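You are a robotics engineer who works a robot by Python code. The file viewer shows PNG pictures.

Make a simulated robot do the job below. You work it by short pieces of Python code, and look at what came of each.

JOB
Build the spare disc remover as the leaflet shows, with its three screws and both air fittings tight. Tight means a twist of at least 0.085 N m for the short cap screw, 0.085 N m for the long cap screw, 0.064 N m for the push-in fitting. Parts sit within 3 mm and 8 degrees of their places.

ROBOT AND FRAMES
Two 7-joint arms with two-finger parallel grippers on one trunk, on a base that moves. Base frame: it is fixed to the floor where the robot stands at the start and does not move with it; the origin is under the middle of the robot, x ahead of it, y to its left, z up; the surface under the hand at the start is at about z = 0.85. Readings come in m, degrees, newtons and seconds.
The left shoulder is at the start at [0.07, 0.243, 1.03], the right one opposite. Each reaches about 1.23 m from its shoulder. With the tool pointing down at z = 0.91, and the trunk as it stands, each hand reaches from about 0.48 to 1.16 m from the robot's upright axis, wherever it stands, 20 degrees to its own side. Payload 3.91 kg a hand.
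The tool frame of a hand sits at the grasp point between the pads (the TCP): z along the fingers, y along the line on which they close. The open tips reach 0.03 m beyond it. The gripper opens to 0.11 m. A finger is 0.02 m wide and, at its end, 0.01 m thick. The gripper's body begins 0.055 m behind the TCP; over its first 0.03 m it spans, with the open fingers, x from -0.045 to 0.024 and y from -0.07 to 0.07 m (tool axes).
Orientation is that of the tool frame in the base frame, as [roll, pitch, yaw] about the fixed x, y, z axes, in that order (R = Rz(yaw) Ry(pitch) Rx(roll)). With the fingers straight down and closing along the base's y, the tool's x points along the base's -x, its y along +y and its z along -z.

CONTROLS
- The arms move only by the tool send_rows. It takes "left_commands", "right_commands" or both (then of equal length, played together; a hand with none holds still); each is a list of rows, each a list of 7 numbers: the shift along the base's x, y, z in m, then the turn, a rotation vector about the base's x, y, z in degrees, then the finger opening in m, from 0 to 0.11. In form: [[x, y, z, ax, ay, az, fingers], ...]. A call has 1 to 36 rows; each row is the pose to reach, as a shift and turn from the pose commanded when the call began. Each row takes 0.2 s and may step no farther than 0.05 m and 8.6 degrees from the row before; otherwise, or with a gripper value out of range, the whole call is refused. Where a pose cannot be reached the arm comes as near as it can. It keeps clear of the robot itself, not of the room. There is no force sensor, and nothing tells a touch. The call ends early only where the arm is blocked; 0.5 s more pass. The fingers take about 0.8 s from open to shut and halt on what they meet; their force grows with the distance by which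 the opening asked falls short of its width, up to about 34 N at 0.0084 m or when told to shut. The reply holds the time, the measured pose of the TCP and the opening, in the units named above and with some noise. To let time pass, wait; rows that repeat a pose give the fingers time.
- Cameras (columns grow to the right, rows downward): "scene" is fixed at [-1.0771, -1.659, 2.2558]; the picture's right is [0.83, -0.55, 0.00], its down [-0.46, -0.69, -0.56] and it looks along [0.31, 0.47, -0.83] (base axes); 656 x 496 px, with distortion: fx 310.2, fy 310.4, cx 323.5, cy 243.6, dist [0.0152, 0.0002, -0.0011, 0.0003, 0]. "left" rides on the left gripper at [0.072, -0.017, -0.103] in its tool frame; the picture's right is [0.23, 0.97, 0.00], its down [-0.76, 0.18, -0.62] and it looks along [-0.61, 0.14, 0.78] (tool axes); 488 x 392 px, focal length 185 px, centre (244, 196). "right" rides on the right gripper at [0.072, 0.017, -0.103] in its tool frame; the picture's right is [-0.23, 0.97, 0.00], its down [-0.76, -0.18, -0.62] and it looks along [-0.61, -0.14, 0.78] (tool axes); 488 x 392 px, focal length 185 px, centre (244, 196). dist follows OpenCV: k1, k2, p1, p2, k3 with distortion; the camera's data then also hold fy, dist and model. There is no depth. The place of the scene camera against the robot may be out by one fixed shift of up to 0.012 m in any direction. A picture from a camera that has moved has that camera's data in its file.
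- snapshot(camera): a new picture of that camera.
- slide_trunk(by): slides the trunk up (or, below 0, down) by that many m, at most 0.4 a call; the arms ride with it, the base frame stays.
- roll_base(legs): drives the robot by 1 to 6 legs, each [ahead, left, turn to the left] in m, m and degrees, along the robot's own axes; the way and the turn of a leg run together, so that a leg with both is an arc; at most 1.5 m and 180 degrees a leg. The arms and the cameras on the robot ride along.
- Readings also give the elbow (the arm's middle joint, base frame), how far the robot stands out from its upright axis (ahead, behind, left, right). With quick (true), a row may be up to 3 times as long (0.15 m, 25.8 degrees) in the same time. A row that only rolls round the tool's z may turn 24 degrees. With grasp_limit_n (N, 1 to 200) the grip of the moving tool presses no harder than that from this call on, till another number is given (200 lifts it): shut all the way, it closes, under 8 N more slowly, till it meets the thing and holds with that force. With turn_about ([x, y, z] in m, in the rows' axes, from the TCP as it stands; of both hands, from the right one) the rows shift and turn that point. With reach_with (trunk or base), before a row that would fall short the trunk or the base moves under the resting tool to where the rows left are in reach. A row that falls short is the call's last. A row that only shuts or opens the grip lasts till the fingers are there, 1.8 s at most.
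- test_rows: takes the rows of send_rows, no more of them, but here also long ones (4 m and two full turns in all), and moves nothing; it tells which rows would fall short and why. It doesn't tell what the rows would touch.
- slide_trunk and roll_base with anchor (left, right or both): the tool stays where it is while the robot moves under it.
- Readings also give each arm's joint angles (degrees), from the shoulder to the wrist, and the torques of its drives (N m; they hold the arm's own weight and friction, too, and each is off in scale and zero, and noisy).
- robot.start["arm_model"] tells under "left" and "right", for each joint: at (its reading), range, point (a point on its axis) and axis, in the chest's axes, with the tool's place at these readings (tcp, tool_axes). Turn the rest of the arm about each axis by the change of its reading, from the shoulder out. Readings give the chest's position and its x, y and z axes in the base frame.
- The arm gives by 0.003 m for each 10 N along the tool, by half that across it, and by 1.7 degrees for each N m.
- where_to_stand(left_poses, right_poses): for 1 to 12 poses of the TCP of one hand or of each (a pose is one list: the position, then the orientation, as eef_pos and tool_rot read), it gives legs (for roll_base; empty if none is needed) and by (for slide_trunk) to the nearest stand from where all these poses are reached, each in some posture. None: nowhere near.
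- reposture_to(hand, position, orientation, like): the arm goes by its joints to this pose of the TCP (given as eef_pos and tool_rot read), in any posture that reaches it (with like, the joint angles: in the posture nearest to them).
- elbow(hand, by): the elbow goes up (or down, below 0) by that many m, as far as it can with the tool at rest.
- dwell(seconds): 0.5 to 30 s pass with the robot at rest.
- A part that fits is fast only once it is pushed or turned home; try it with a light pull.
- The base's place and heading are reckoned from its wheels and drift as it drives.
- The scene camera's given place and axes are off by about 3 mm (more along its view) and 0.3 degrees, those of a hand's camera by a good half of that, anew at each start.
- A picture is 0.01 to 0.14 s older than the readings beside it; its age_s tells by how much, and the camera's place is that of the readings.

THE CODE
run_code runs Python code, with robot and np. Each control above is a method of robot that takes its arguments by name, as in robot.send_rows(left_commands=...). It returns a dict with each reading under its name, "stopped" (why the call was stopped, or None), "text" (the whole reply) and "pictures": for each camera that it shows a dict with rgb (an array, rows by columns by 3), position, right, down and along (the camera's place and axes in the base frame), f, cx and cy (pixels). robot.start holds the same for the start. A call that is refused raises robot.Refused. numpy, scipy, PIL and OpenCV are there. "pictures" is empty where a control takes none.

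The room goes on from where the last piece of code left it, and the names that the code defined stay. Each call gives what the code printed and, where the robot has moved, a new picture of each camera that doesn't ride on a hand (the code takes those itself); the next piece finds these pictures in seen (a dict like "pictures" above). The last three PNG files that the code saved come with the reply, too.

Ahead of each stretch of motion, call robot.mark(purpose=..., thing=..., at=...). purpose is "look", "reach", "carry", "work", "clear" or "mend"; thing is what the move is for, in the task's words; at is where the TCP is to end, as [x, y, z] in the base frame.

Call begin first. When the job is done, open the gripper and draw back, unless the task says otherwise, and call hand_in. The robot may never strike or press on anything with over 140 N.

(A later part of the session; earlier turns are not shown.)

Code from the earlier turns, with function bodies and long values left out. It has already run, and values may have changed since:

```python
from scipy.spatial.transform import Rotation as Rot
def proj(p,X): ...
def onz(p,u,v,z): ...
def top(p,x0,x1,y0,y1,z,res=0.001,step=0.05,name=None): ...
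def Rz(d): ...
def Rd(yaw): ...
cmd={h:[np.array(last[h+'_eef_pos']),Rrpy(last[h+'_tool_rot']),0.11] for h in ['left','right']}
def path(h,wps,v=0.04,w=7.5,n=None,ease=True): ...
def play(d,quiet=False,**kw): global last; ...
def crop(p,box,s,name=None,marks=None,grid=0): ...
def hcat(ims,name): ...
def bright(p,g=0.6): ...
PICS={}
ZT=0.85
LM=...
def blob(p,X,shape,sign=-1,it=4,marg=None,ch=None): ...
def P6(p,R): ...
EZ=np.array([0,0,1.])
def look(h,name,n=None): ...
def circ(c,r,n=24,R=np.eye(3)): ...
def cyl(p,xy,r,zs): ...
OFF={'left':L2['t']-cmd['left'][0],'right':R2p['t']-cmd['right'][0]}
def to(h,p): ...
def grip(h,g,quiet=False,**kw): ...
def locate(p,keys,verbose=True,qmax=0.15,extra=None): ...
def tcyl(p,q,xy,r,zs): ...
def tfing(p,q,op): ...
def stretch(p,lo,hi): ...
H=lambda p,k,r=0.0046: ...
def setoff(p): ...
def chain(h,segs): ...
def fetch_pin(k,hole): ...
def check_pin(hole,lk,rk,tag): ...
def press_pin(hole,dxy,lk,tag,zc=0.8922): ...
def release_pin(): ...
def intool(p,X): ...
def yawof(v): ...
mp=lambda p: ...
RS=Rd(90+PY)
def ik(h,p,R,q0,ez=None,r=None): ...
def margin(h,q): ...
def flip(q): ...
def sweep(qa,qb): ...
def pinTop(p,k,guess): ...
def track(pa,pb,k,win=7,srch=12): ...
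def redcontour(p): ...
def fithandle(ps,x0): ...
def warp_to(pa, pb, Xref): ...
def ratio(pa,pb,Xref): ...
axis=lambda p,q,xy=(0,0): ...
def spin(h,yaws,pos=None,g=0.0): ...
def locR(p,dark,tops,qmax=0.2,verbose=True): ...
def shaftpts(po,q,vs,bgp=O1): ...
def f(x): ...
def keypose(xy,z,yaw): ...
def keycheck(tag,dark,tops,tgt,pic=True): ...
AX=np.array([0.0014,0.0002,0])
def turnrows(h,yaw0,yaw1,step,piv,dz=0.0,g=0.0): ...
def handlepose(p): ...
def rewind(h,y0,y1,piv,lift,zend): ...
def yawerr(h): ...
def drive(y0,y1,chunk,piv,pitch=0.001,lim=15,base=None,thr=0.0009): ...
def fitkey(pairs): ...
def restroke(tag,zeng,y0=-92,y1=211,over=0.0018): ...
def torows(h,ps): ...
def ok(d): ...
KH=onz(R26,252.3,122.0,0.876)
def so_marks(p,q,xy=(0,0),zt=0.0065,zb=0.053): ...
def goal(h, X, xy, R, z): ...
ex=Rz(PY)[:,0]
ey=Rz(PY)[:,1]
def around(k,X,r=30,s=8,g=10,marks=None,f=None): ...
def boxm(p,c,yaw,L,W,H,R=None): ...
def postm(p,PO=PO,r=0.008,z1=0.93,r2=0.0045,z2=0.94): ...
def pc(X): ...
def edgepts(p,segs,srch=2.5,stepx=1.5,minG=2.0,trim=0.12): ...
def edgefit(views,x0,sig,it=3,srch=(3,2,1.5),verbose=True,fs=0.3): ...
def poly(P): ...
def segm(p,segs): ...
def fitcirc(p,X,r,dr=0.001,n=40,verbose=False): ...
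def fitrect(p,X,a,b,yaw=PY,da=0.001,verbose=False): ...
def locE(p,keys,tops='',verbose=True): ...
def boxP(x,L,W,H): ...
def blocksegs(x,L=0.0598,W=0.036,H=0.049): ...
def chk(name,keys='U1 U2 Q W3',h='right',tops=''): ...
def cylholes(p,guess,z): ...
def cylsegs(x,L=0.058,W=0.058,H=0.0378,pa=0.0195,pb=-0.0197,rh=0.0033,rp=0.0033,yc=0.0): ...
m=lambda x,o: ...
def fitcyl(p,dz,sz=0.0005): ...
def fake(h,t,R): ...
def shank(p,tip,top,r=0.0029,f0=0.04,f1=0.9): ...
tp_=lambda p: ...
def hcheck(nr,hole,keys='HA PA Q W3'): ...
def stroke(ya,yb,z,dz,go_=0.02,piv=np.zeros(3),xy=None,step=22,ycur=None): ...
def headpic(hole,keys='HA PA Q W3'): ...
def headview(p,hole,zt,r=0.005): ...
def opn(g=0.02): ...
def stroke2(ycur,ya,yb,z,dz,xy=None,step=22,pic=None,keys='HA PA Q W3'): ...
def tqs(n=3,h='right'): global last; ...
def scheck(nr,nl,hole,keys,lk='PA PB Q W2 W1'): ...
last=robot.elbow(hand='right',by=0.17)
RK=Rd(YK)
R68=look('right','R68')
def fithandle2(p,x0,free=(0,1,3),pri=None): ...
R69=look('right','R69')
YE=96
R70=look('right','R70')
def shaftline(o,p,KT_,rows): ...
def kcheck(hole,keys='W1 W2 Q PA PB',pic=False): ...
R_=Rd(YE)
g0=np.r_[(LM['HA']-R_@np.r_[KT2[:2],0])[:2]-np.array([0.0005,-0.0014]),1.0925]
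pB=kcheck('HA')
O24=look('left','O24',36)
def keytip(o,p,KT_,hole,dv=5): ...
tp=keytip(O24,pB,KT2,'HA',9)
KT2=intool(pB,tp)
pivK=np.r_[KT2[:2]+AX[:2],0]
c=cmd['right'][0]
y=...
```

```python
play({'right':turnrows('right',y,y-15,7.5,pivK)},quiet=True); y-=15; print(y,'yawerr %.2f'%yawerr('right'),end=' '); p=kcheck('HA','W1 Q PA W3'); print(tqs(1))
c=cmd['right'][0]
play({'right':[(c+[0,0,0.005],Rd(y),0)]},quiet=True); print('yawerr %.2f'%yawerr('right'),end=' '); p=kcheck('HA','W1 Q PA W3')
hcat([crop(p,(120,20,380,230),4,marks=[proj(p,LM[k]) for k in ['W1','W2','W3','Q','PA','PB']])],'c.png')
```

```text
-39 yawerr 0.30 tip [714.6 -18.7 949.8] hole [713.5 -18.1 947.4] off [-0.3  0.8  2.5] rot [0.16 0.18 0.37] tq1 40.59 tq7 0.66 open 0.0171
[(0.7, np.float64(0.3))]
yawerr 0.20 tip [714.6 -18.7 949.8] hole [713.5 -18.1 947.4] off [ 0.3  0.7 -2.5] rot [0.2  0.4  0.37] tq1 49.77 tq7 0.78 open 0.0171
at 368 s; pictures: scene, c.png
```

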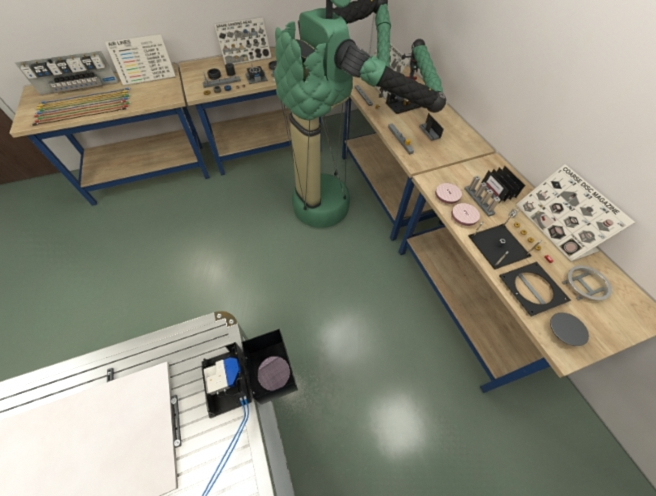

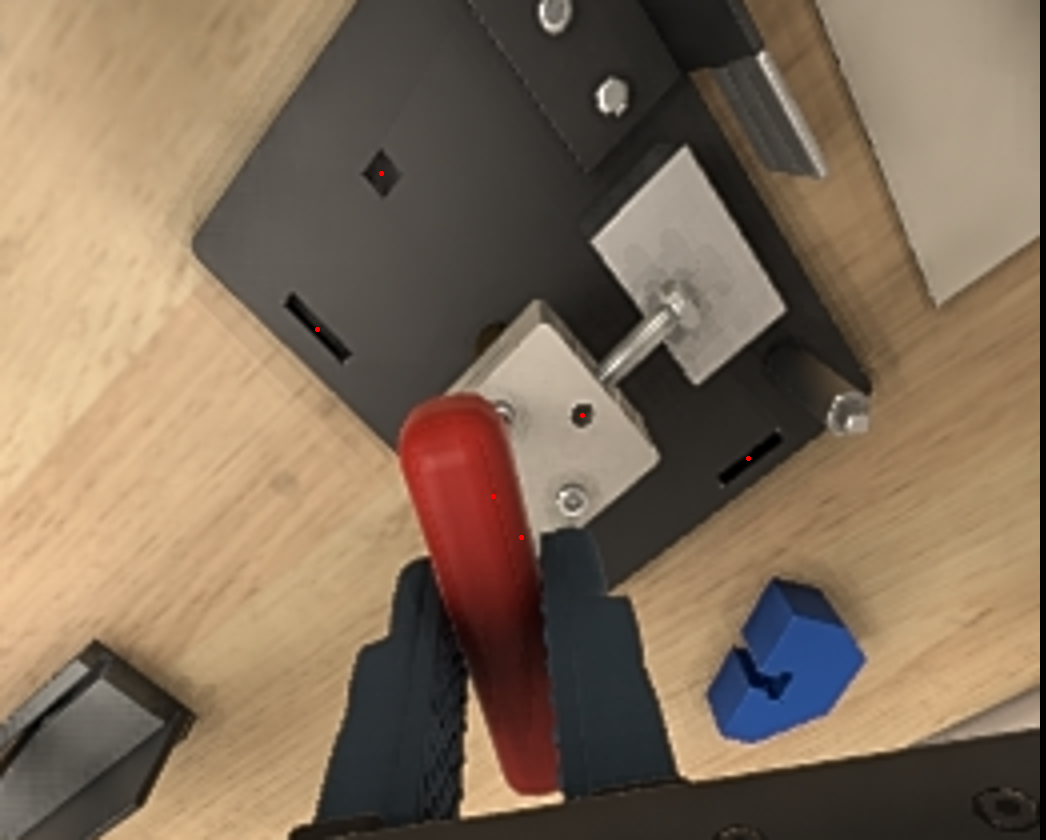

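```python
c=cmd['right'][0]; cK=np.array([0.3700,-0.5560,0.9852])
robot.mark(purpose='carry',thing='T-handle hex key',at=[*map(float,KH[:2]),0.985])
play({'right':[(c+[0,0,-0.0018],Rd(y+0.5),0),(c+[0,0,-0.0018],Rd(y+3),0),(c+[0,0,0.003],Rd(y+3),0),(c+[0,0,0.010],Rd(y+3),0)]},quiet=True); y+=3
print('yawerr %.2f'%yawerr('right'),end=' '); pB=kcheck('HA','W2 Q PA W3')
O25=look('left','O25',36); locate(O25,'PB Q W2 W1'.split(),qmax=0.3); tp=keytip(O25,pB,KT2,'HA',11)
assert (pB['t']-cmd['right'][0])[2]>-0.002
KT3=intool(pB,tp); print(KT3)
c=cmd['right'][0]; g0=np.r_[cK[:2],1.017]+RK@np.r_[np.array([-0.002,0.0])-KT3[:2],0]
pr=chain('right',[([(c+[-0.002,-0.03,0.018],Rd(y+2)),([0.66,-0.28,1.12],Rd(-28)),([0.46,-0.49,1.11],Rd(-18)),(g0+[0.008,0.006,0.06],RK),(g0+[0,0,0.02],RK)],dict(v=0.04,ease=False)),([(g0,)],dict(v=0.008,ease=False))])
play(ok({'right':pr}),grasp_limit_n=200)
R71=look('right','R71')
hcat([crop(q,(190,60,350,200),6,marks=[proj(q,LM['F2']),proj(q,circ(KH,0.0035)),proj(q,q['t']+q['R']@KT3)]) for q in (R71,R69)],'c.png')
```

```text
yawerr -0.10 tip [715.7 -19.  962.4] hole [713.5 -18.1 947.4] off [1.3 0.5 0.1] rot [ 0.13  0.4  -0.01] tq1 43.84 tq7 0.44 open 0.0171
O25 d [-0.32 -0.21 -1.71  0.08  0.08 -0.07] t [ 530.1 -125.7 1019.1] {'PB': 0.22, 'Q': 0.32, 'W2': 0.11, 'W1': 0.01}
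sd 0.03 tip [715.3 -17.6 962.4] upper [ 716.4  -18.8 1068.9] tip in tool [ -0.2   0.9 136.5] hole [713.5 -18.1 947.4]
[-0.00016312  0.00085589  0.1365043 ]
right pos [ 0.3711 -0.5569  1.016 ] err mm [-0.5  0.4 -1. ] rot err [-0.2  0.  -0.3] open 0.0169 q [41.1, 105.2, -75.8, 135.6, 72.3, -58.5, 50.8] t 373.8
at 374 s; pictures: scene, c.png
```

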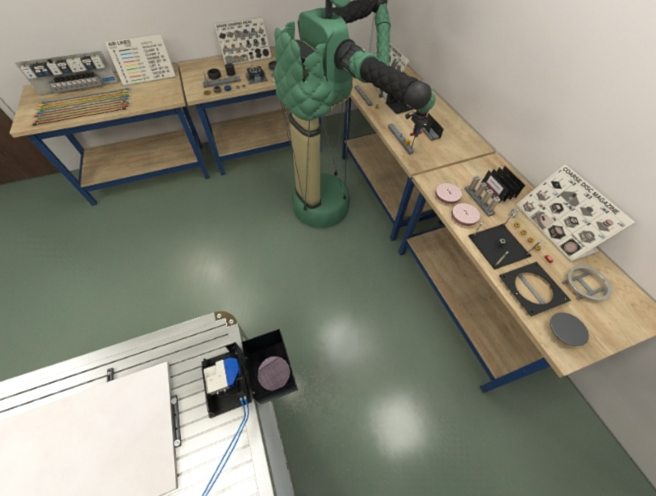

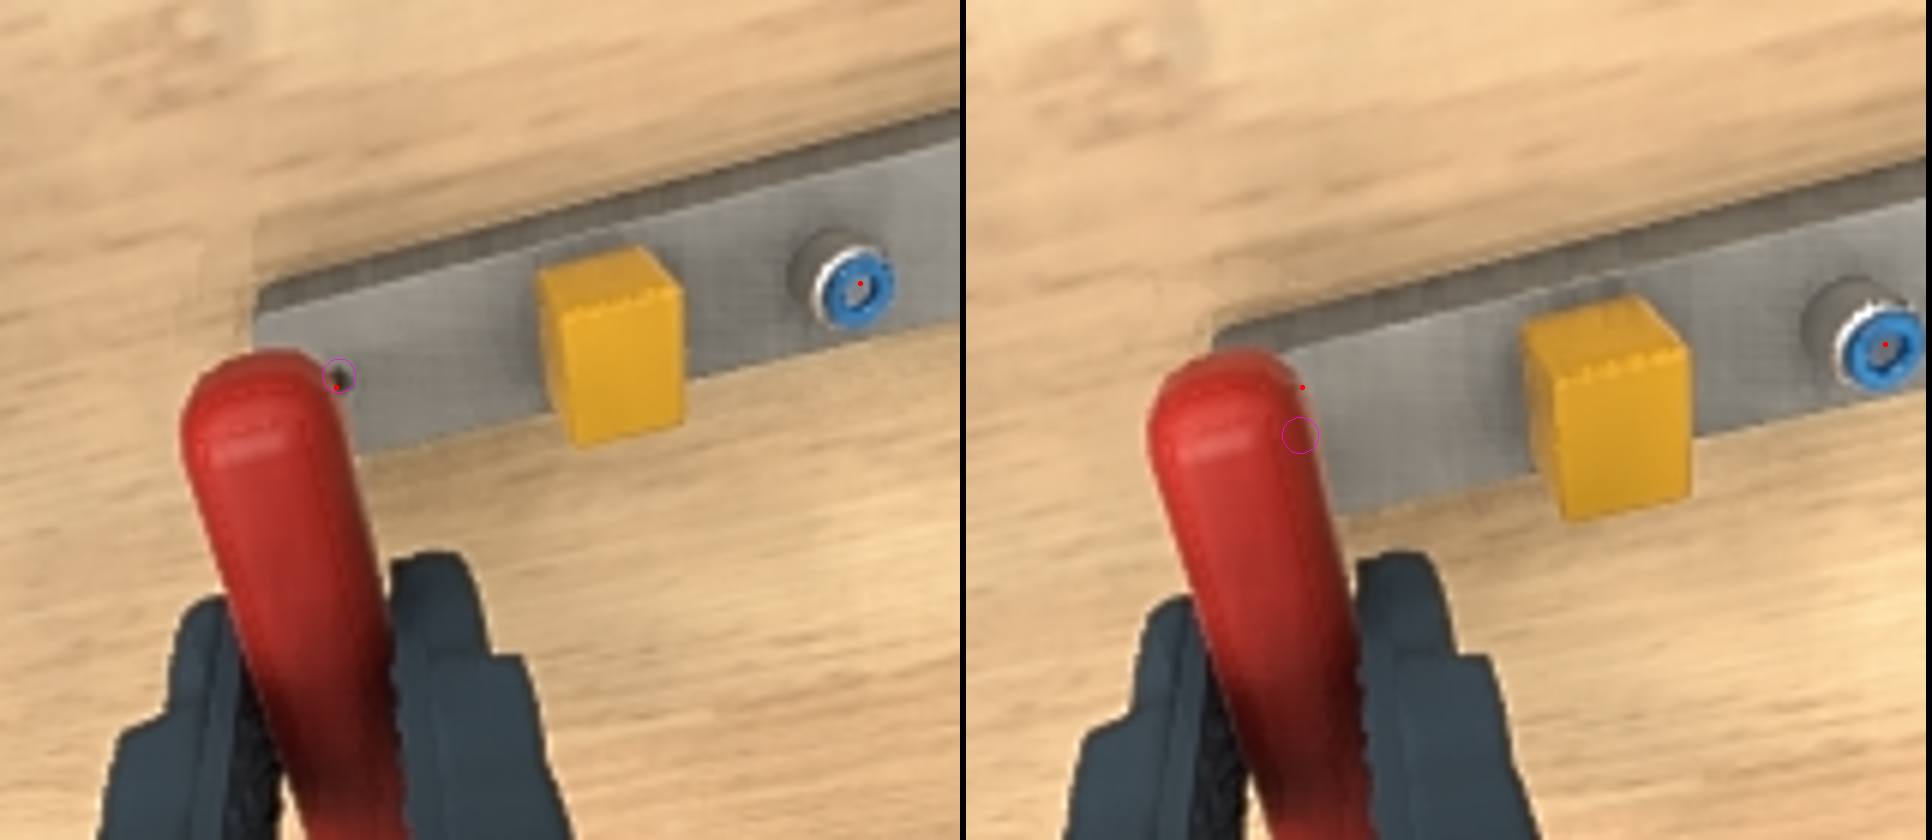

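```python
def bluering(p,X):
    f=p['flt']; ch=(f[...,2]-f[...,0]).astype(np.float32); b=blob(p,X,(0.0062,0.0062,0),sign=1,ch=ch); return b[0]
for q in (R71,R69,R68):
    X=bluering(q,LM['F2']); print(q['name'],np.round(X*1000,1),'hole in tool',np.round(intool(q,KH+X-LM['F2'])*1000,1))
X=onz(R71,246.2,122.8,0.876); print(np.round(intool(R71,X)*1000,1))
for q in (R69,R70,pB,R71):
    c_=redcontour(q); print(c_[:,1].min(),c_[:,1].max(),c_[:,0].min())
hcat([crop(bright(R71),(234,110,258,134),30,marks=[proj(R71,circ(R71['t']+R71['R']@[x_,-0.0001,0.1365],0.0026)) for x_ in (-0.002,0.0007)]),crop(bright(R71),(234,110,258,134),30)],'c.png')
```

```text
R71 [ 395.7 -458.7  895.3] hole in tool [ -0.6   1.9 140.2]
R69 [ 395.3 -458.5  895.3] hole in tool [ -1.6   0.4 109.3]
R68 [ 395.4 -458.1  895.3] hole in tool [-1.10e+00 -1.00e-01  1.41e+02]
[1.000e-01 1.800e+00 1.402e+02]
117.875 219.125 219.875
115.875 219.125 219.375
118.125 218.125 219.375
118.125 218.375 219.625
at 374 s; pictures: c.png
```

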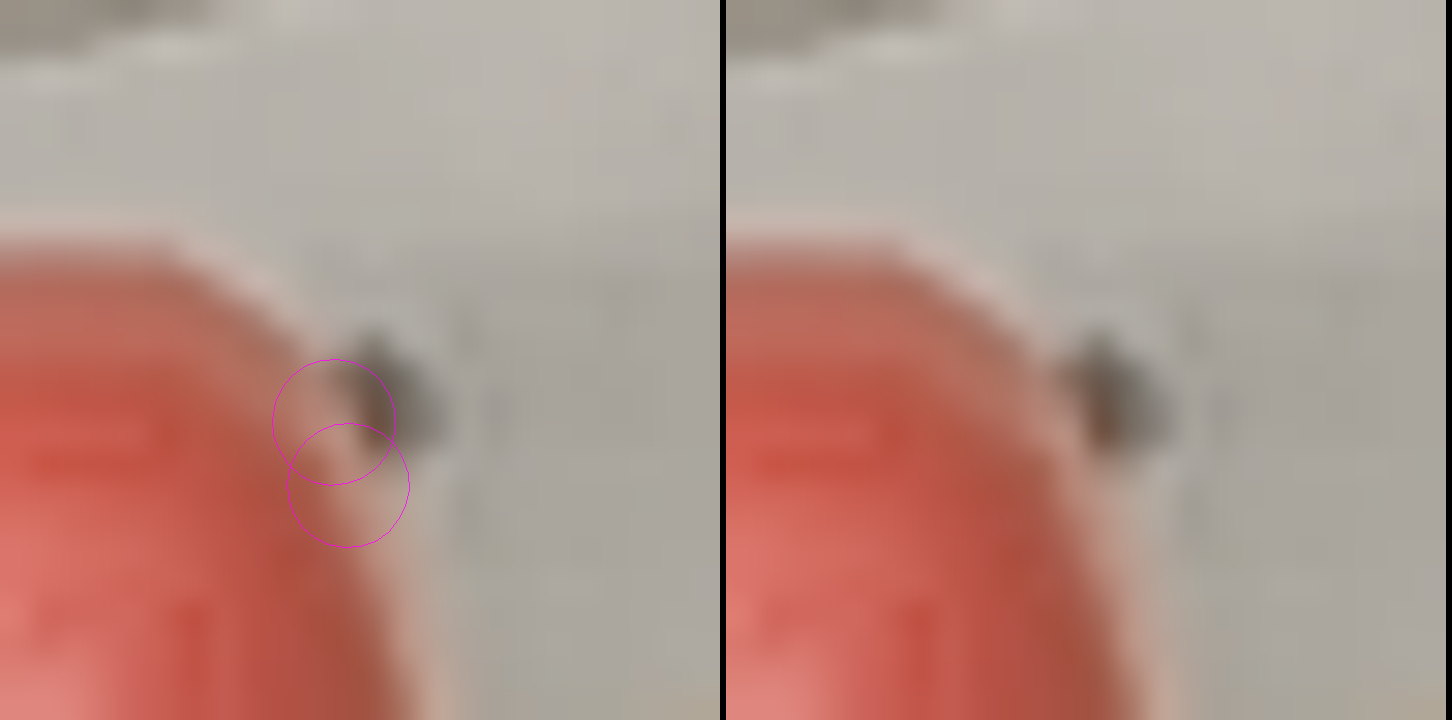

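```python
c=cmd['right'][0]+RK@np.array([-0.0003,0.0015,0]); dz0=last['right_eef_pos'][2]-cmd['right'][0][2]; tq0=last['right_joint torques']
play({'right':[(c+[0,0,-z],RK,0) for z in (0.001,0.003,0.0055,0.0075)]}); print(dz0,tq0,last['right_joint torques'])
R72=look('right','R72'); X=bluering(R72,LM['F2']); print('hole in tool',np.round(intool(R72,KH+X-LM['F2'])*1000,1))
```

```text
right pos [ 0.371  -0.5558  1.0114] err mm [-1.2  0.1  1.9] rot err [-0.2 -0.1 -0.2] open 0.0169 q [40.7, 104.7, -76.2, 135.4, 71.2, -58.0, 51.6] t 374.8
-0.0009999999999998899 [6.41, 32.14, 9.54, 6.38, 0.56, 0.04, 0.5] [5.01, 29.61, 8.39, 6.51, 0.8, -0.22, 0.55]
hole in tool [ -0.2   1.1 135. ]
at 375 s; pictures: scene
```

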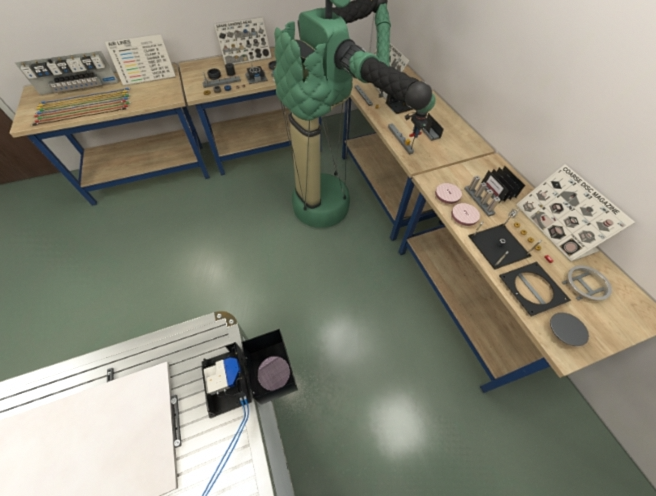

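```python
c=cmd['right'][0]; s=RK@np.array([-0.0003,0.001,0])
play({'right':[(c+s*0.5+[0,0,0.002],RK,0),(c+s+[0,0,0.002],RK,0),(c+s+[0,0,0.0],RK,0),(c+s+[0,0,-0.001],RK,0)]}); print(last['right_joint torques'])
R73=look('right','R73'); X=bluering(R73,LM['F2']); print('hole in tool',np.round(intool(R73,KH+X-LM['F2'])*1000,1))
hcat([crop(bright(q),(234,110,258,134),30) for q in (R72,R73)],'c.png')
```

```text
right pos [ 0.3721 -0.5576  1.0091] err mm [-0.7 -2.6  0.6] rot err [ 0.1 -0.1 -0.2] open 0.0169 q [40.6, 104.6, -76.2, 135.3, 71.4, -57.8, 51.3] t 376.3
[5.69, 30.72, 7.68, 6.63, 0.86, -0.12, 0.48]
hole in tool [  0.4   0.2 132.5]
at 376 s; pictures: scene, c.png
```

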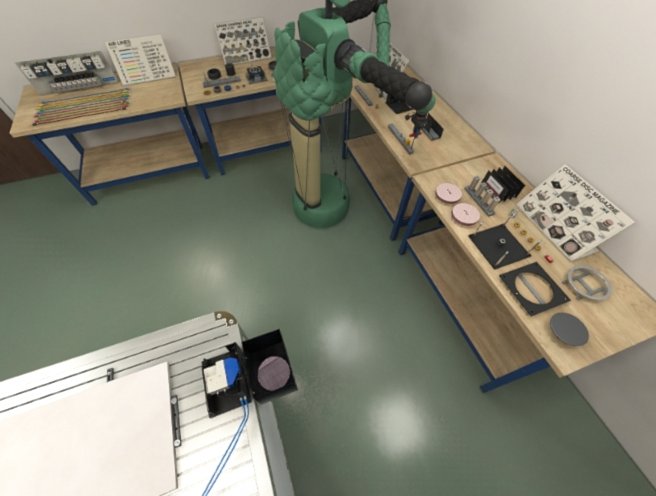

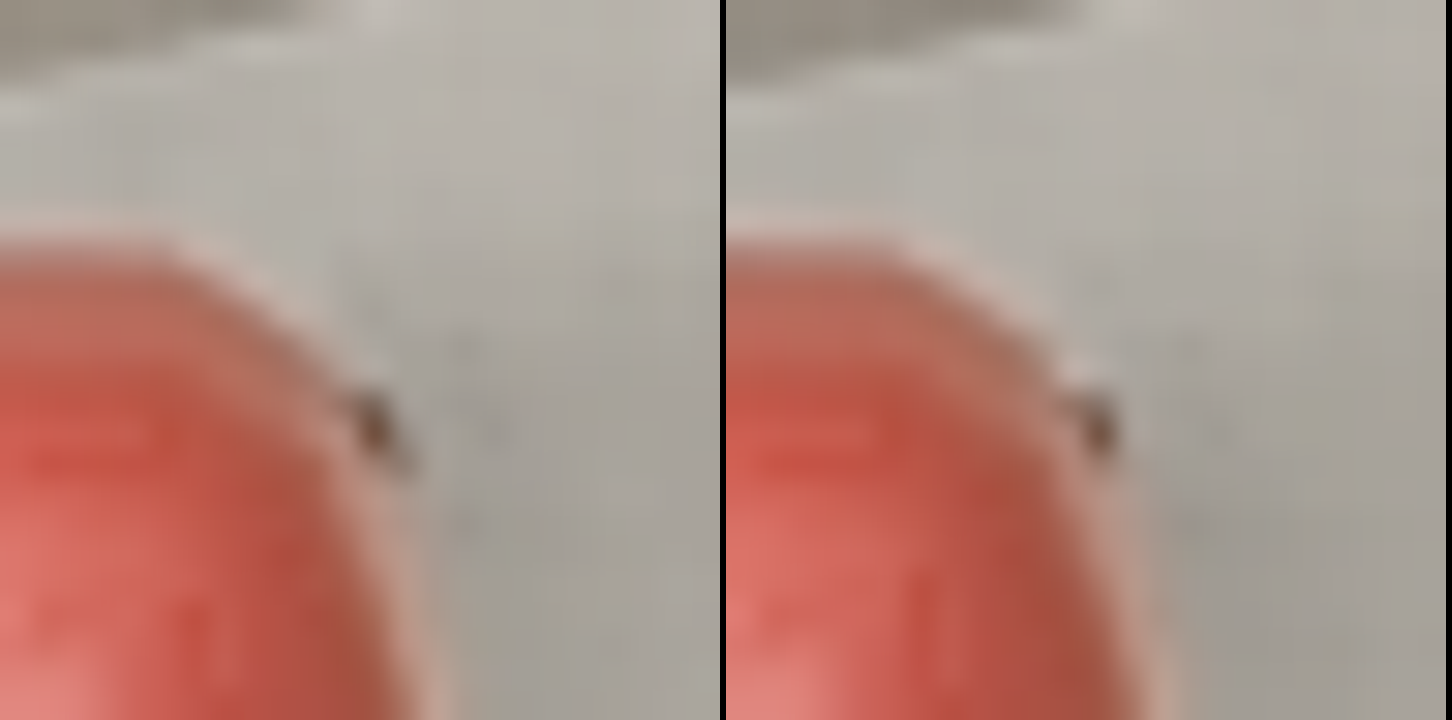

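```python
c=cmd['right'][0]; s=RK@np.array([0.0008,-0.0002,0])
play({'right':[(c+s*0.3+[0,0,-0.002],RK,0),(c+s*0.5+[0,0,-0.0045],RK,0)]}); print(last['right_joint torques'])
if last['right_eef_pos'][2]-cmd['right'][0][2]<0.0025:
    play({'right':[(np.r_[(c+s)[:2],z],RK,0) for z in (0.998,0.991,0.9865,0.9845)]}); print(last['right_joint torques'])
R74=look('right','R74'); X=bluering(R74,LM['F2']); print('hole in tool',np.round(intool(R74,KH+X-LM['F2'])*1000,1))
```

```text
right pos [ 0.3714 -0.5567  1.0046] err mm [-0.9 -1.7  0.6] rot err [ 0.  -0.  -0.1] open 0.0169 q [40.3, 104.2, -76.4, 135.0, 71.0, -57.7, 51.6] t 376.9
[4.47, 30.49, 8.04, 5.53, 1.03, -0.11, 0.39]
right pos [ 0.3711 -0.5558  0.9866] err mm [-0.8 -0.8  2.1] rot err [-0.2  0.1 -0.1] open 0.0169 q [39.3, 102.8, -77.3, 134.1, 68.8, -56.9, 52.8] t 377.9
[3.97, 30.19, 7.31, 6.95, 0.89, 0.11, 0.51]
hole in tool [ 0.000e+00 -1.000e-01  1.102e+02]
at 378 s; pictures: scene
```

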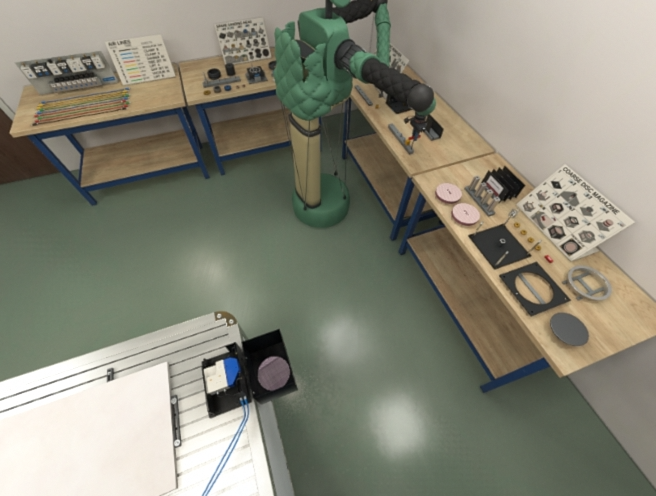

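```python
qs=[k for k in PICS if k.startswith('Rq')]; print(qs)
hcat([top(PICS[k],0.85,0.97,-0.22,-0.10,0.886,0.00025,0.02) for k in ['R44','R2',qs[-2],'R46']],'a.png')
hcat([top(bright(PICS[k],0.8),0.68,0.78,-0.13,-0.03,0.929,0.00021,0.02) for k in ['R56','Rh2','Rh8','R53']],'b.png')
```

```text
['Rq189', 'Rq190', 'Rq191', 'Rq192', 'Rq193', 'Rq194', 'Rq195', 'Rq197', 'Rq198', 'Rq200', 'Rq202', 'Rq204', 'Rq205', 'Rq206', 'Rq207', 'Rq208', 'Rq209', 'Rq210', 'Rq211', 'Rq212']
at 378 s; pictures: a.png, b.png
```

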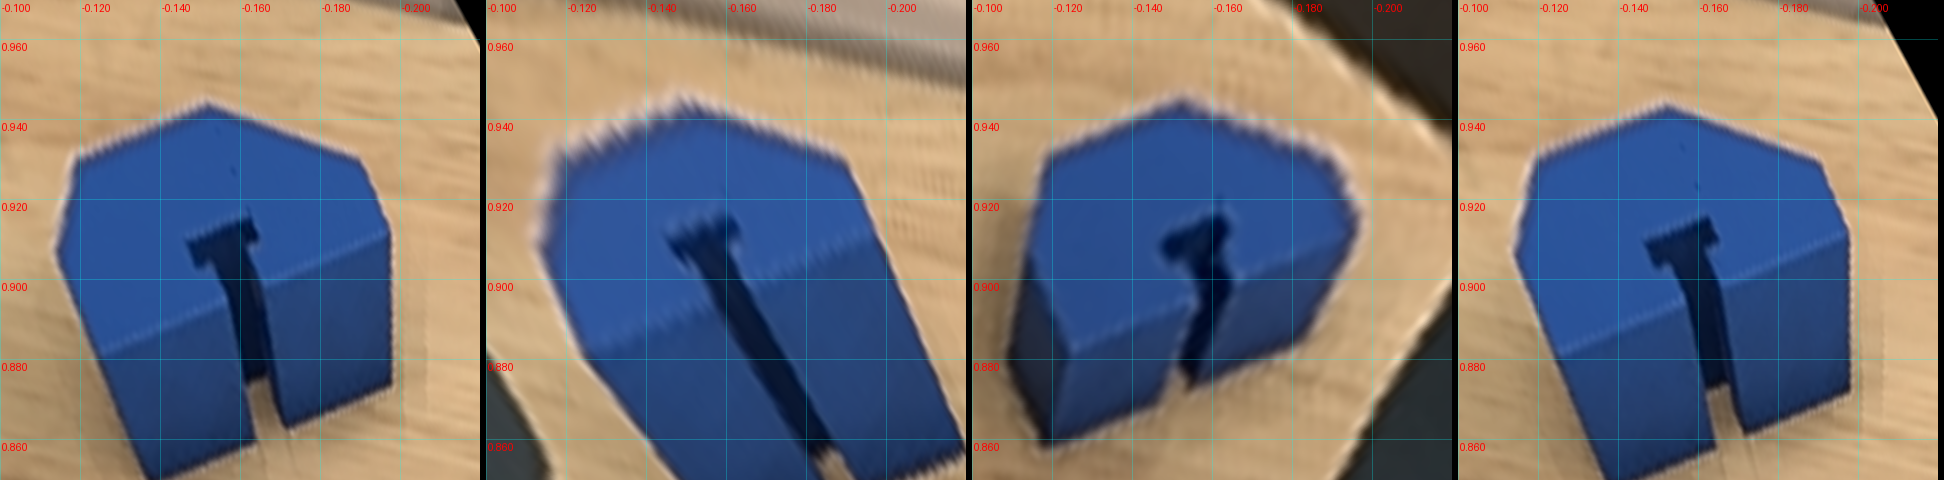

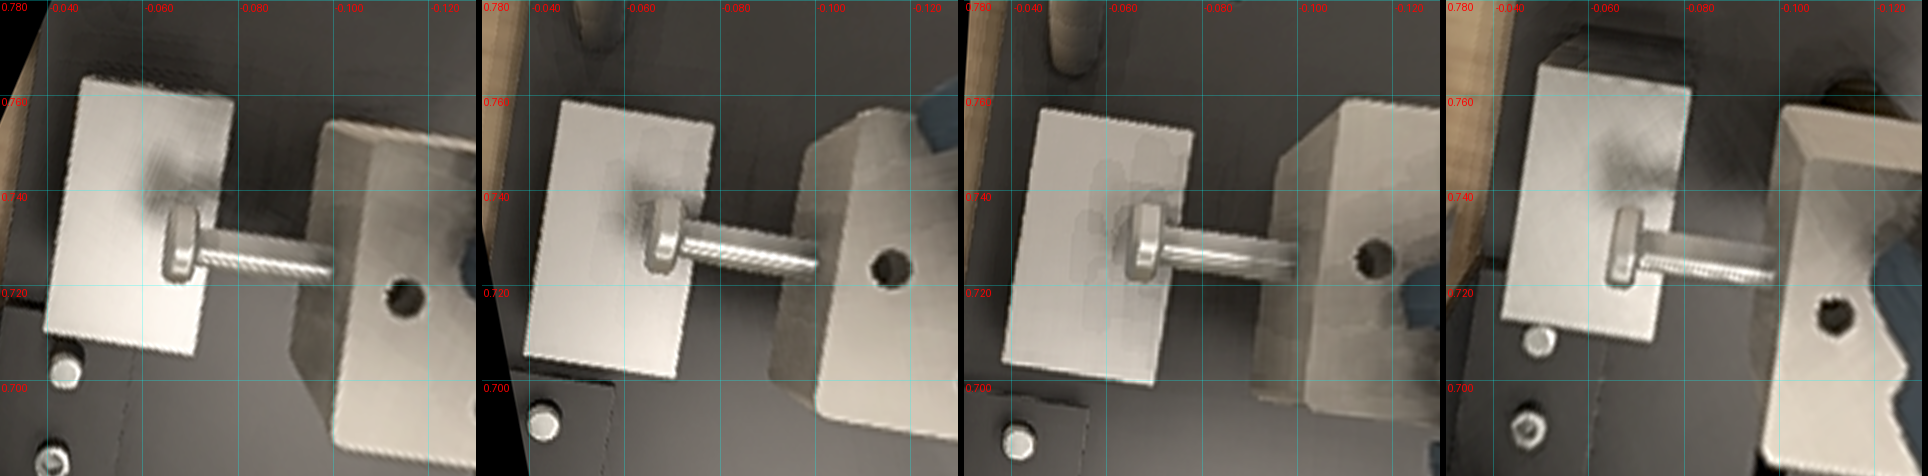

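```python
c=cmd['right'][0]
robot.mark(purpose='clear',thing='T-handle hex key',at=[*map(float,KH[:2]),1.03])
play({'right':[(c+[0,0,0.001],RK,0),(c+[0,0,0.001],RK,0.034)]},quiet=True)
JY=23.2; JF=np.array([0.8966,-0.1614,0.886]); fw=Rz(JY)[:,0]; GJ=JF+0.0105*fw; RJ=Rd(JY)
c=cmd['right'][0]
pr=chain('right',[([(c+[0,0,0.036],)],dict(v=0.018,ease=False)),
 ([(c+[0.03,0.02,0.056],Rd(-11),0.04),([0.62,-0.38,1.04],Rd(6),0.07),([0.85,-0.205,0.99],Rd(20),0.095),(np.r_[GJ[:2]-[0.006,0.004],0.955],RJ),(np.r_[GJ[:2],0.935],RJ,0.095)],dict(v=0.044))])
robot.mark(purpose='reach',thing='blue jaw',at=[*map(float,GJ[:2]),0.895])
play(ok({'right':pr})); print(last['right_elbow'])
R75=look('right','R75')
hcat([crop(bright(R75,0.8),(0,0,488,300),2),top(bright(R75,0.7),0.85,0.97,-0.22,-0.10,0.886,0.00015,0.02)],'a.png')
```

```text
right pos [ 0.908  -0.1582  0.935 ] err mm [ 1.7 -0.9  0. ] rot err [-0.3 -0.   0.2] open 0.0949 q [62.3, 28.8, -72.1, 75.3, 65.1, -87.2, 19.9] t 384.0
[0.5114, -0.4705, 1.1749]
at 384 s; pictures: scene, a.png
```

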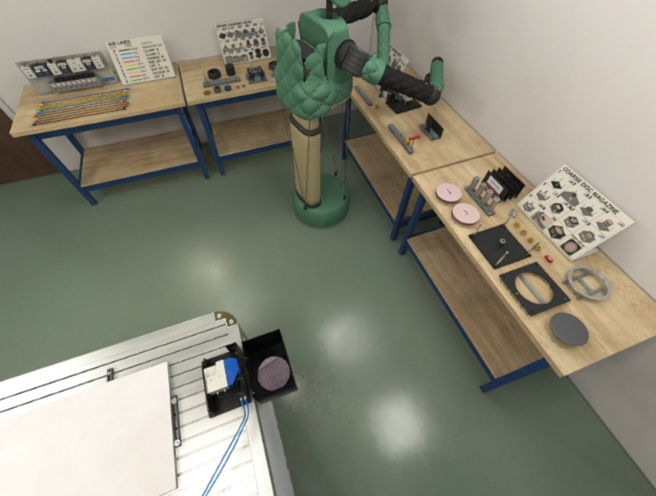

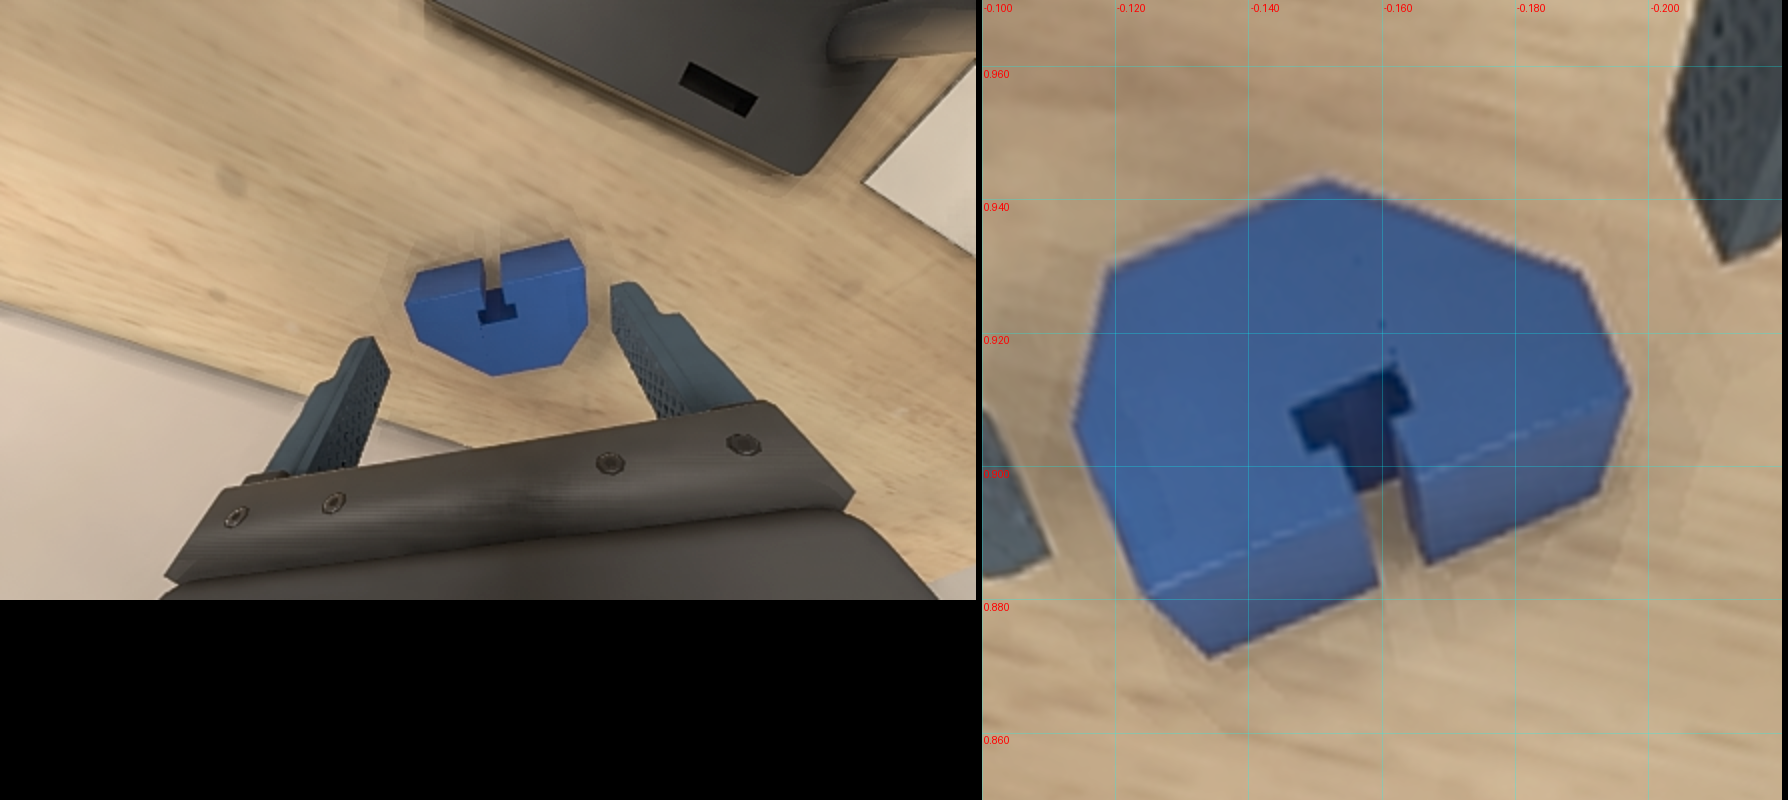

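```python
locE(R75,'W3'); print(setoff(R75))
JD0=np.array([0.0396,0.0272,0.0475,0.0245,-0.0105,0.0195,0.00495,0.0100,0.0086,0.0169,0.0383])
def jawsegs(x,d=None):
    hw,a2,a3,b3,b4,a5,sw,sd,pw,pd,H=JD if d is None else d
    R=Rz(x[3])@Rot.from_rotvec(np.radians([x[4],x[5],0])).as_matrix(); o=np.array(x[:3]); f=lambda a,b,c=0:o+R@np.array([a,b,c])
    S=poly([f(0,sw),f(0,hw),f(a2,hw),f(a3,b3),f(a3,b4),f(a5,-hw),f(0,-hw),f(0,-sw)])
    S+=[(f(pd,-pw),f(pd,pw)),(f(sd,pw),f(pd,pw)),(f(sd,-pw),f(pd,-pw)),(f(sd,sw),f(sd,pw)),(f(sd,-sw),f(sd,-pw)),(f(0,sw),f(sd,sw)),(f(0,-sw),f(sd,-sw))]
    S+=[(f(0,sw,-H),f(0,hw,-H)),(f(0,-sw,-H),f(0,-hw,-H)),(f(0,hw),f(0,hw,-H)),(f(0,-hw),f(0,-hw,-H)),(f(0,sw),f(0,sw,-H)),(f(0,-sw),f(0,-sw,-H))]
    return S
JD=JD0
xj=edgefit([(R75,lambda x:jawsegs(np.r_[x[:2],0.886,x[2],0,0],x[3:]))],[0.896,-0.161,JY,*JD0],[.002,.002,1]+[.002]*11); print(np.round(xj,4))
JD=xj[3:]; RJ=Rd(xj[2]); GJ=np.r_[xj[:2],0.886]+0.0105*Rz(xj[2])[:,0]
tg=to('right',np.r_[GJ[:2],0.8945])
play({'right':path('right',[(tg+[0,0,0.022],RJ,0.093),(tg,RJ,0.091)],v=0.014)})
R76=look('right','R76')
m=lambda x,o:jawsegs(np.r_[x[o:o+2],ZT+x[-1],x[4],0,0],x[5:])
xj=edgefit([(R75,lambda x:m(x,0)),(R76,lambda x:m(x,2))],[*xj[:2],*xj[:2],xj[2],*JD],[.002]*4+[1]+[.002]*11); print(np.round(xj,4)); JD=xj[5:]
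print('in tool',np.round(intool(R76,np.r_[xj[2:4],ZT+JD[-1]])*1000,1))
hcat([crop(bright(R76,0.7),(170,120,320,225),12,marks=segm(R76,m(xj,2)))],'a.png')
```

```text
R75 d [ 0.24  0.01 -0.02 -0.   -0.   -0.  ] t [ 907.9 -158.2  935.1] {'W3': 0.0}
[ 1.7 -0.9  0.1]
edgefit n [276] med res 0.10
[ 8.96300e-01 -1.60800e-01  2.30311e+01  3.98000e-02  2.76000e-02
  4.73000e-02  2.56000e-02 -1.01000e-02  1.91000e-02  4.50000e-03
  1.00000e-02  8.70000e-03  1.74000e-02  3.88000e-02]
right pos [ 0.9047 -0.1564  0.8949] err mm [ 0.4 -0.7  0.5] rot err [-0.1  0.2  0.1] open 0.0912 q [60.1, 27.8, -72.3, 73.0, 63.7, -84.8, 19.2] t 385.4
edgefit n [276, 334] med res 0.12
[ 8.96100e-01 -1.60800e-01  8.96400e-01 -1.61600e-01  2.28116e+01
  3.97000e-02  2.70000e-02  4.68000e-02  2.57000e-02 -9.70000e-03
  1.88000e-02  4.50000e-03  9.80000e-03  8.70000e-03  1.71000e-02
  3.91000e-02]
in tool [ 9.4 -0.6  7.6]
at 385 s; pictures: scene, a.png
```

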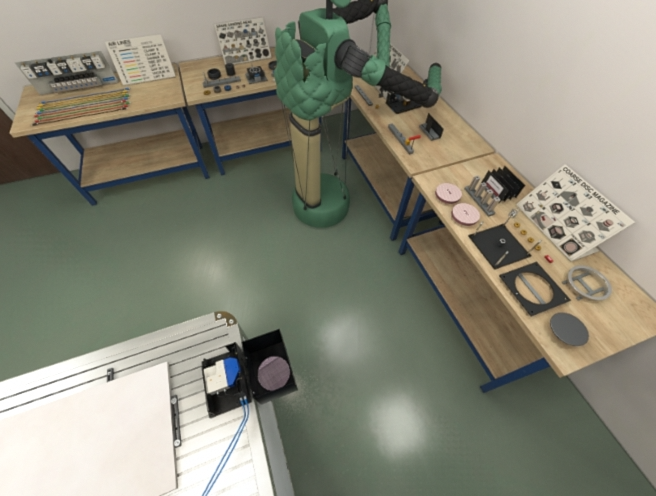

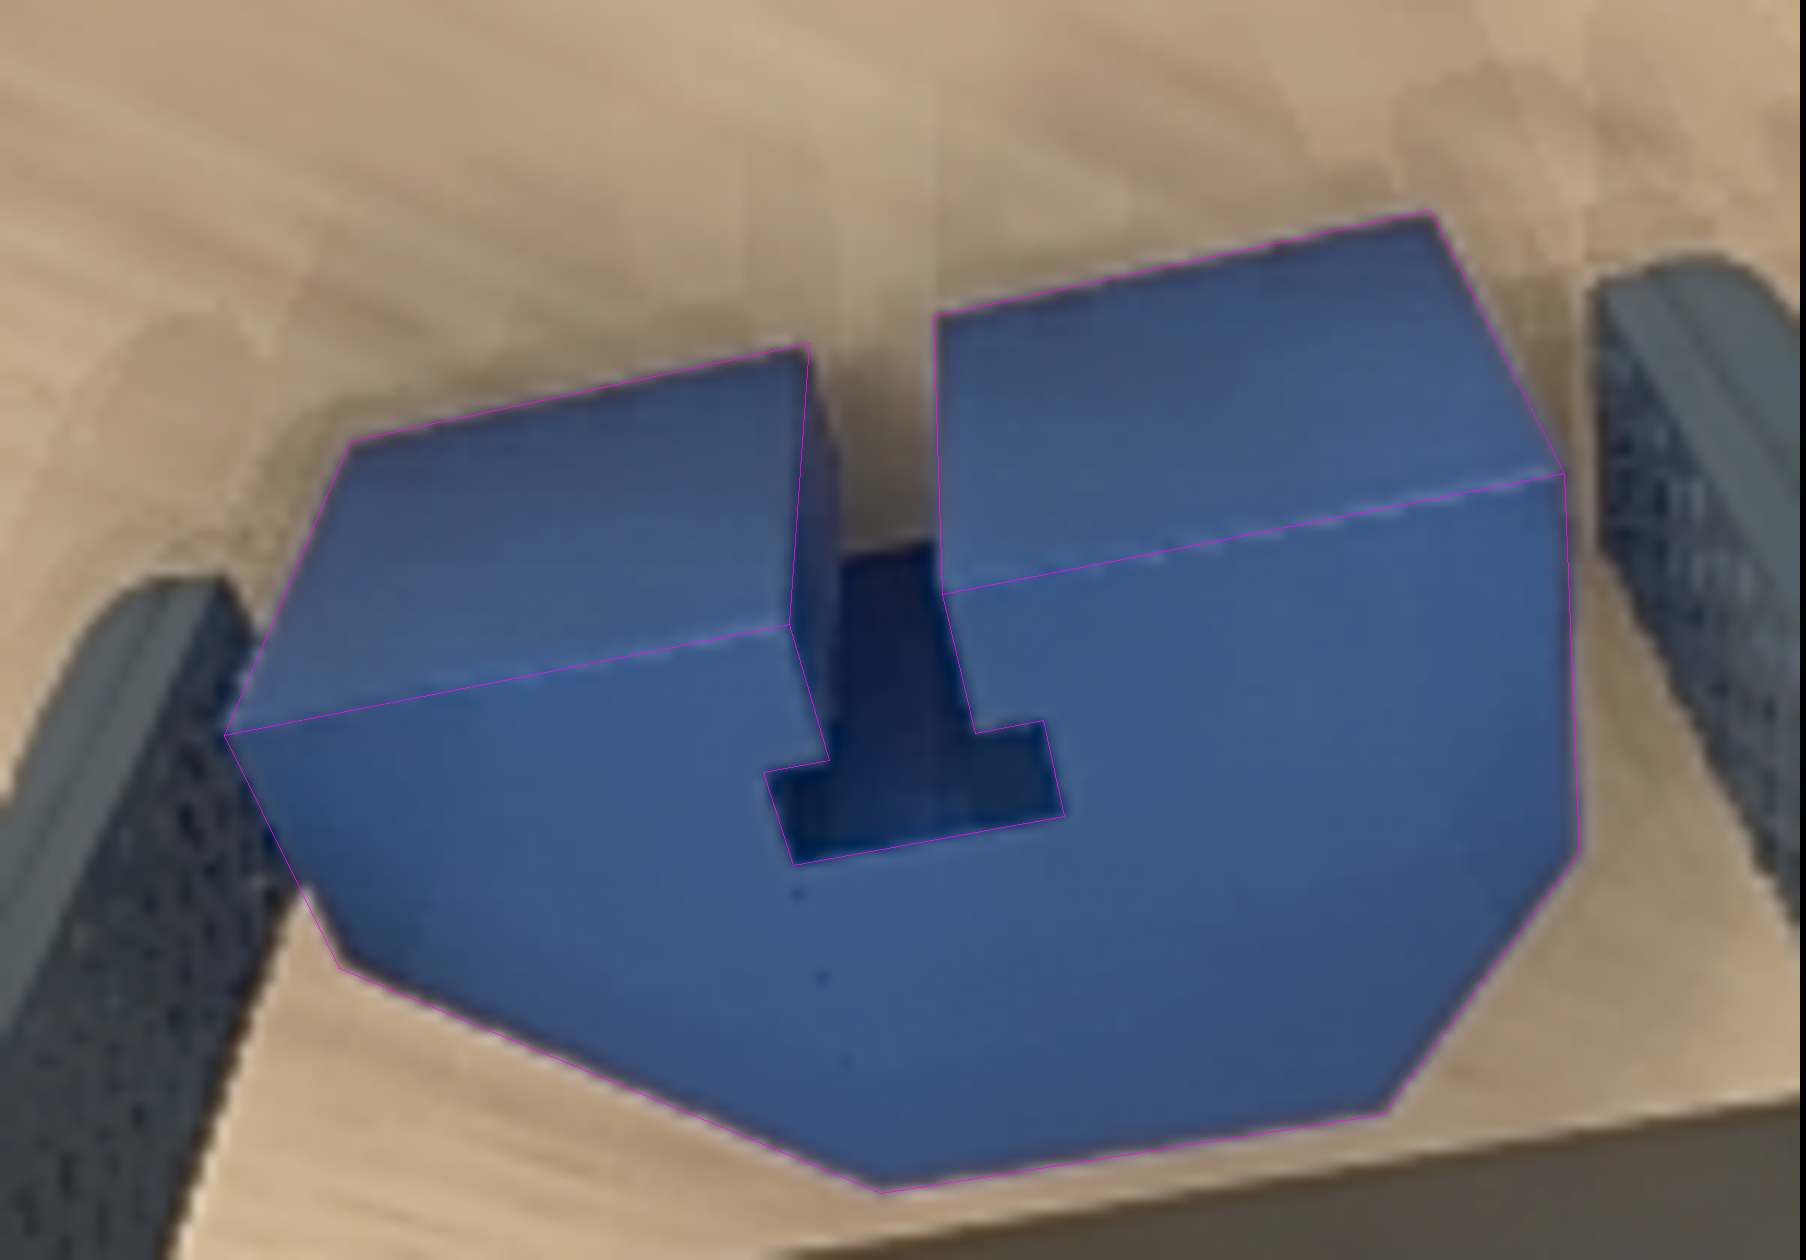

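```python
c=cmd['right'][0]+RJ@np.array([0,-0.0005,0])
play({'right':[(c,RJ,0.083),(c,RJ,0.0)]})
RH=np.array([0.7292,-0.0681,0.929]); OFF['right']=np.array([0.0005,-0.001,0.0])
g0=goal('right',RH,(-0.004,0.0),RS,0.988)
pr=chain('right',[([(c+[0,0,0.02],)],dict(v=0.011,ease=False)),
  ([(c+[-0.012,0.0,0.075],Rd(32)),([0.83,-0.135,1.014],Rd(56)),([0.755,-0.09,1.014],Rd(78)),(g0+[0.003,-0.002,0.02],RS),(g0+[0,0,0.009],RS)],dict(v=0.03,ease=False)),([(g0,)],dict(v=0.005,ease=False))])
robot.mark(purpose='carry',thing='blue jaw',at=[*map(float,g0[:2]),0.96])
play(ok({'right':pr}))
R77=look('right','R77'); locE(R77,'W1 W2 Q PA PB'); print(setoff(R77)); O26=look('left','O26')
def fitjaw(p,sz=0.0006):
    g=p['t']+p['R']@[0.0094,0,0.0076]
    x=edgefit([(p,lambda x:jawsegs(x))],[*g,81.4,0,0],[.003,.003,sz,1,.3,1])
    R=Rz(x[3])@Rot.from_rotvec(np.radians([x[4],x[5],0])).as_matrix(); b=x[:3]+R@[(JD[7]+JD[9])/2,0,-JD[10]]
    print('top',pc(x[:3]),np.round(x[3:],2),'pocket bottom',pc(b),'target',pc(RH),'in tool',np.round(intool(p,b)*1000,1)); return x,b
xj,bj=fitjaw(R77)
def rodm(p): 
    Rr=np.c_[ex,EZ,ey]; return [proj(p,circ(RH+ey*s,0.0082,24,Rr)) for s in (-0.0029,0.0029)]+[proj(p,np.array([RH+ex*s,RH+ex*s-ey*0.031])) for s in (-0.004,0.004)]
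hcat([crop(bright(R77,0.7),(170,70,320,225),7,marks=segm(R77,jawsegs(xj))+rodm(R77)),crop(bright(O26,0.8),(220,140,290,220),12,marks=rodm(O26))],'a.png')
```

```text
right pos [ 0.9043 -0.1566  0.8952] err mm [-0.2 -0.4  0.8] rot err [-0.   0.1  0.2] open 0.0795 q [60.1, 27.9, -72.3, 73.2, 63.7, -84.8, 19.3] t 387.0
right pos [ 0.7288 -0.0716  0.9891] err mm [ 0.7 -0.5  1.1] rot err [ 0.1  0.2 -0.1] open 0.0795 q [63.3, 34.1, -78.6, 103.8, 67.4, -91.1, -14.2] t 390.1
R77 d [ 0.08 -0.24  0.    0.08  0.09 -0.02] t [728.8 -72.4 988.8] {'W1': 0.1, 'Q': 0.07, 'PA': 0.51, 'PB': 0.13}
[ 0.7 -1.4  0.8]
edgefit n [323] med res 0.19
top [731.4  27.7 981.4] [80.73  0.22 -0.39] pocket bottom [731.4  41.4 942.4] target [731.2  41.7 929. ] in tool [-3.9 -0.2 46.5]
at 390 s; pictures: scene, a.png
```

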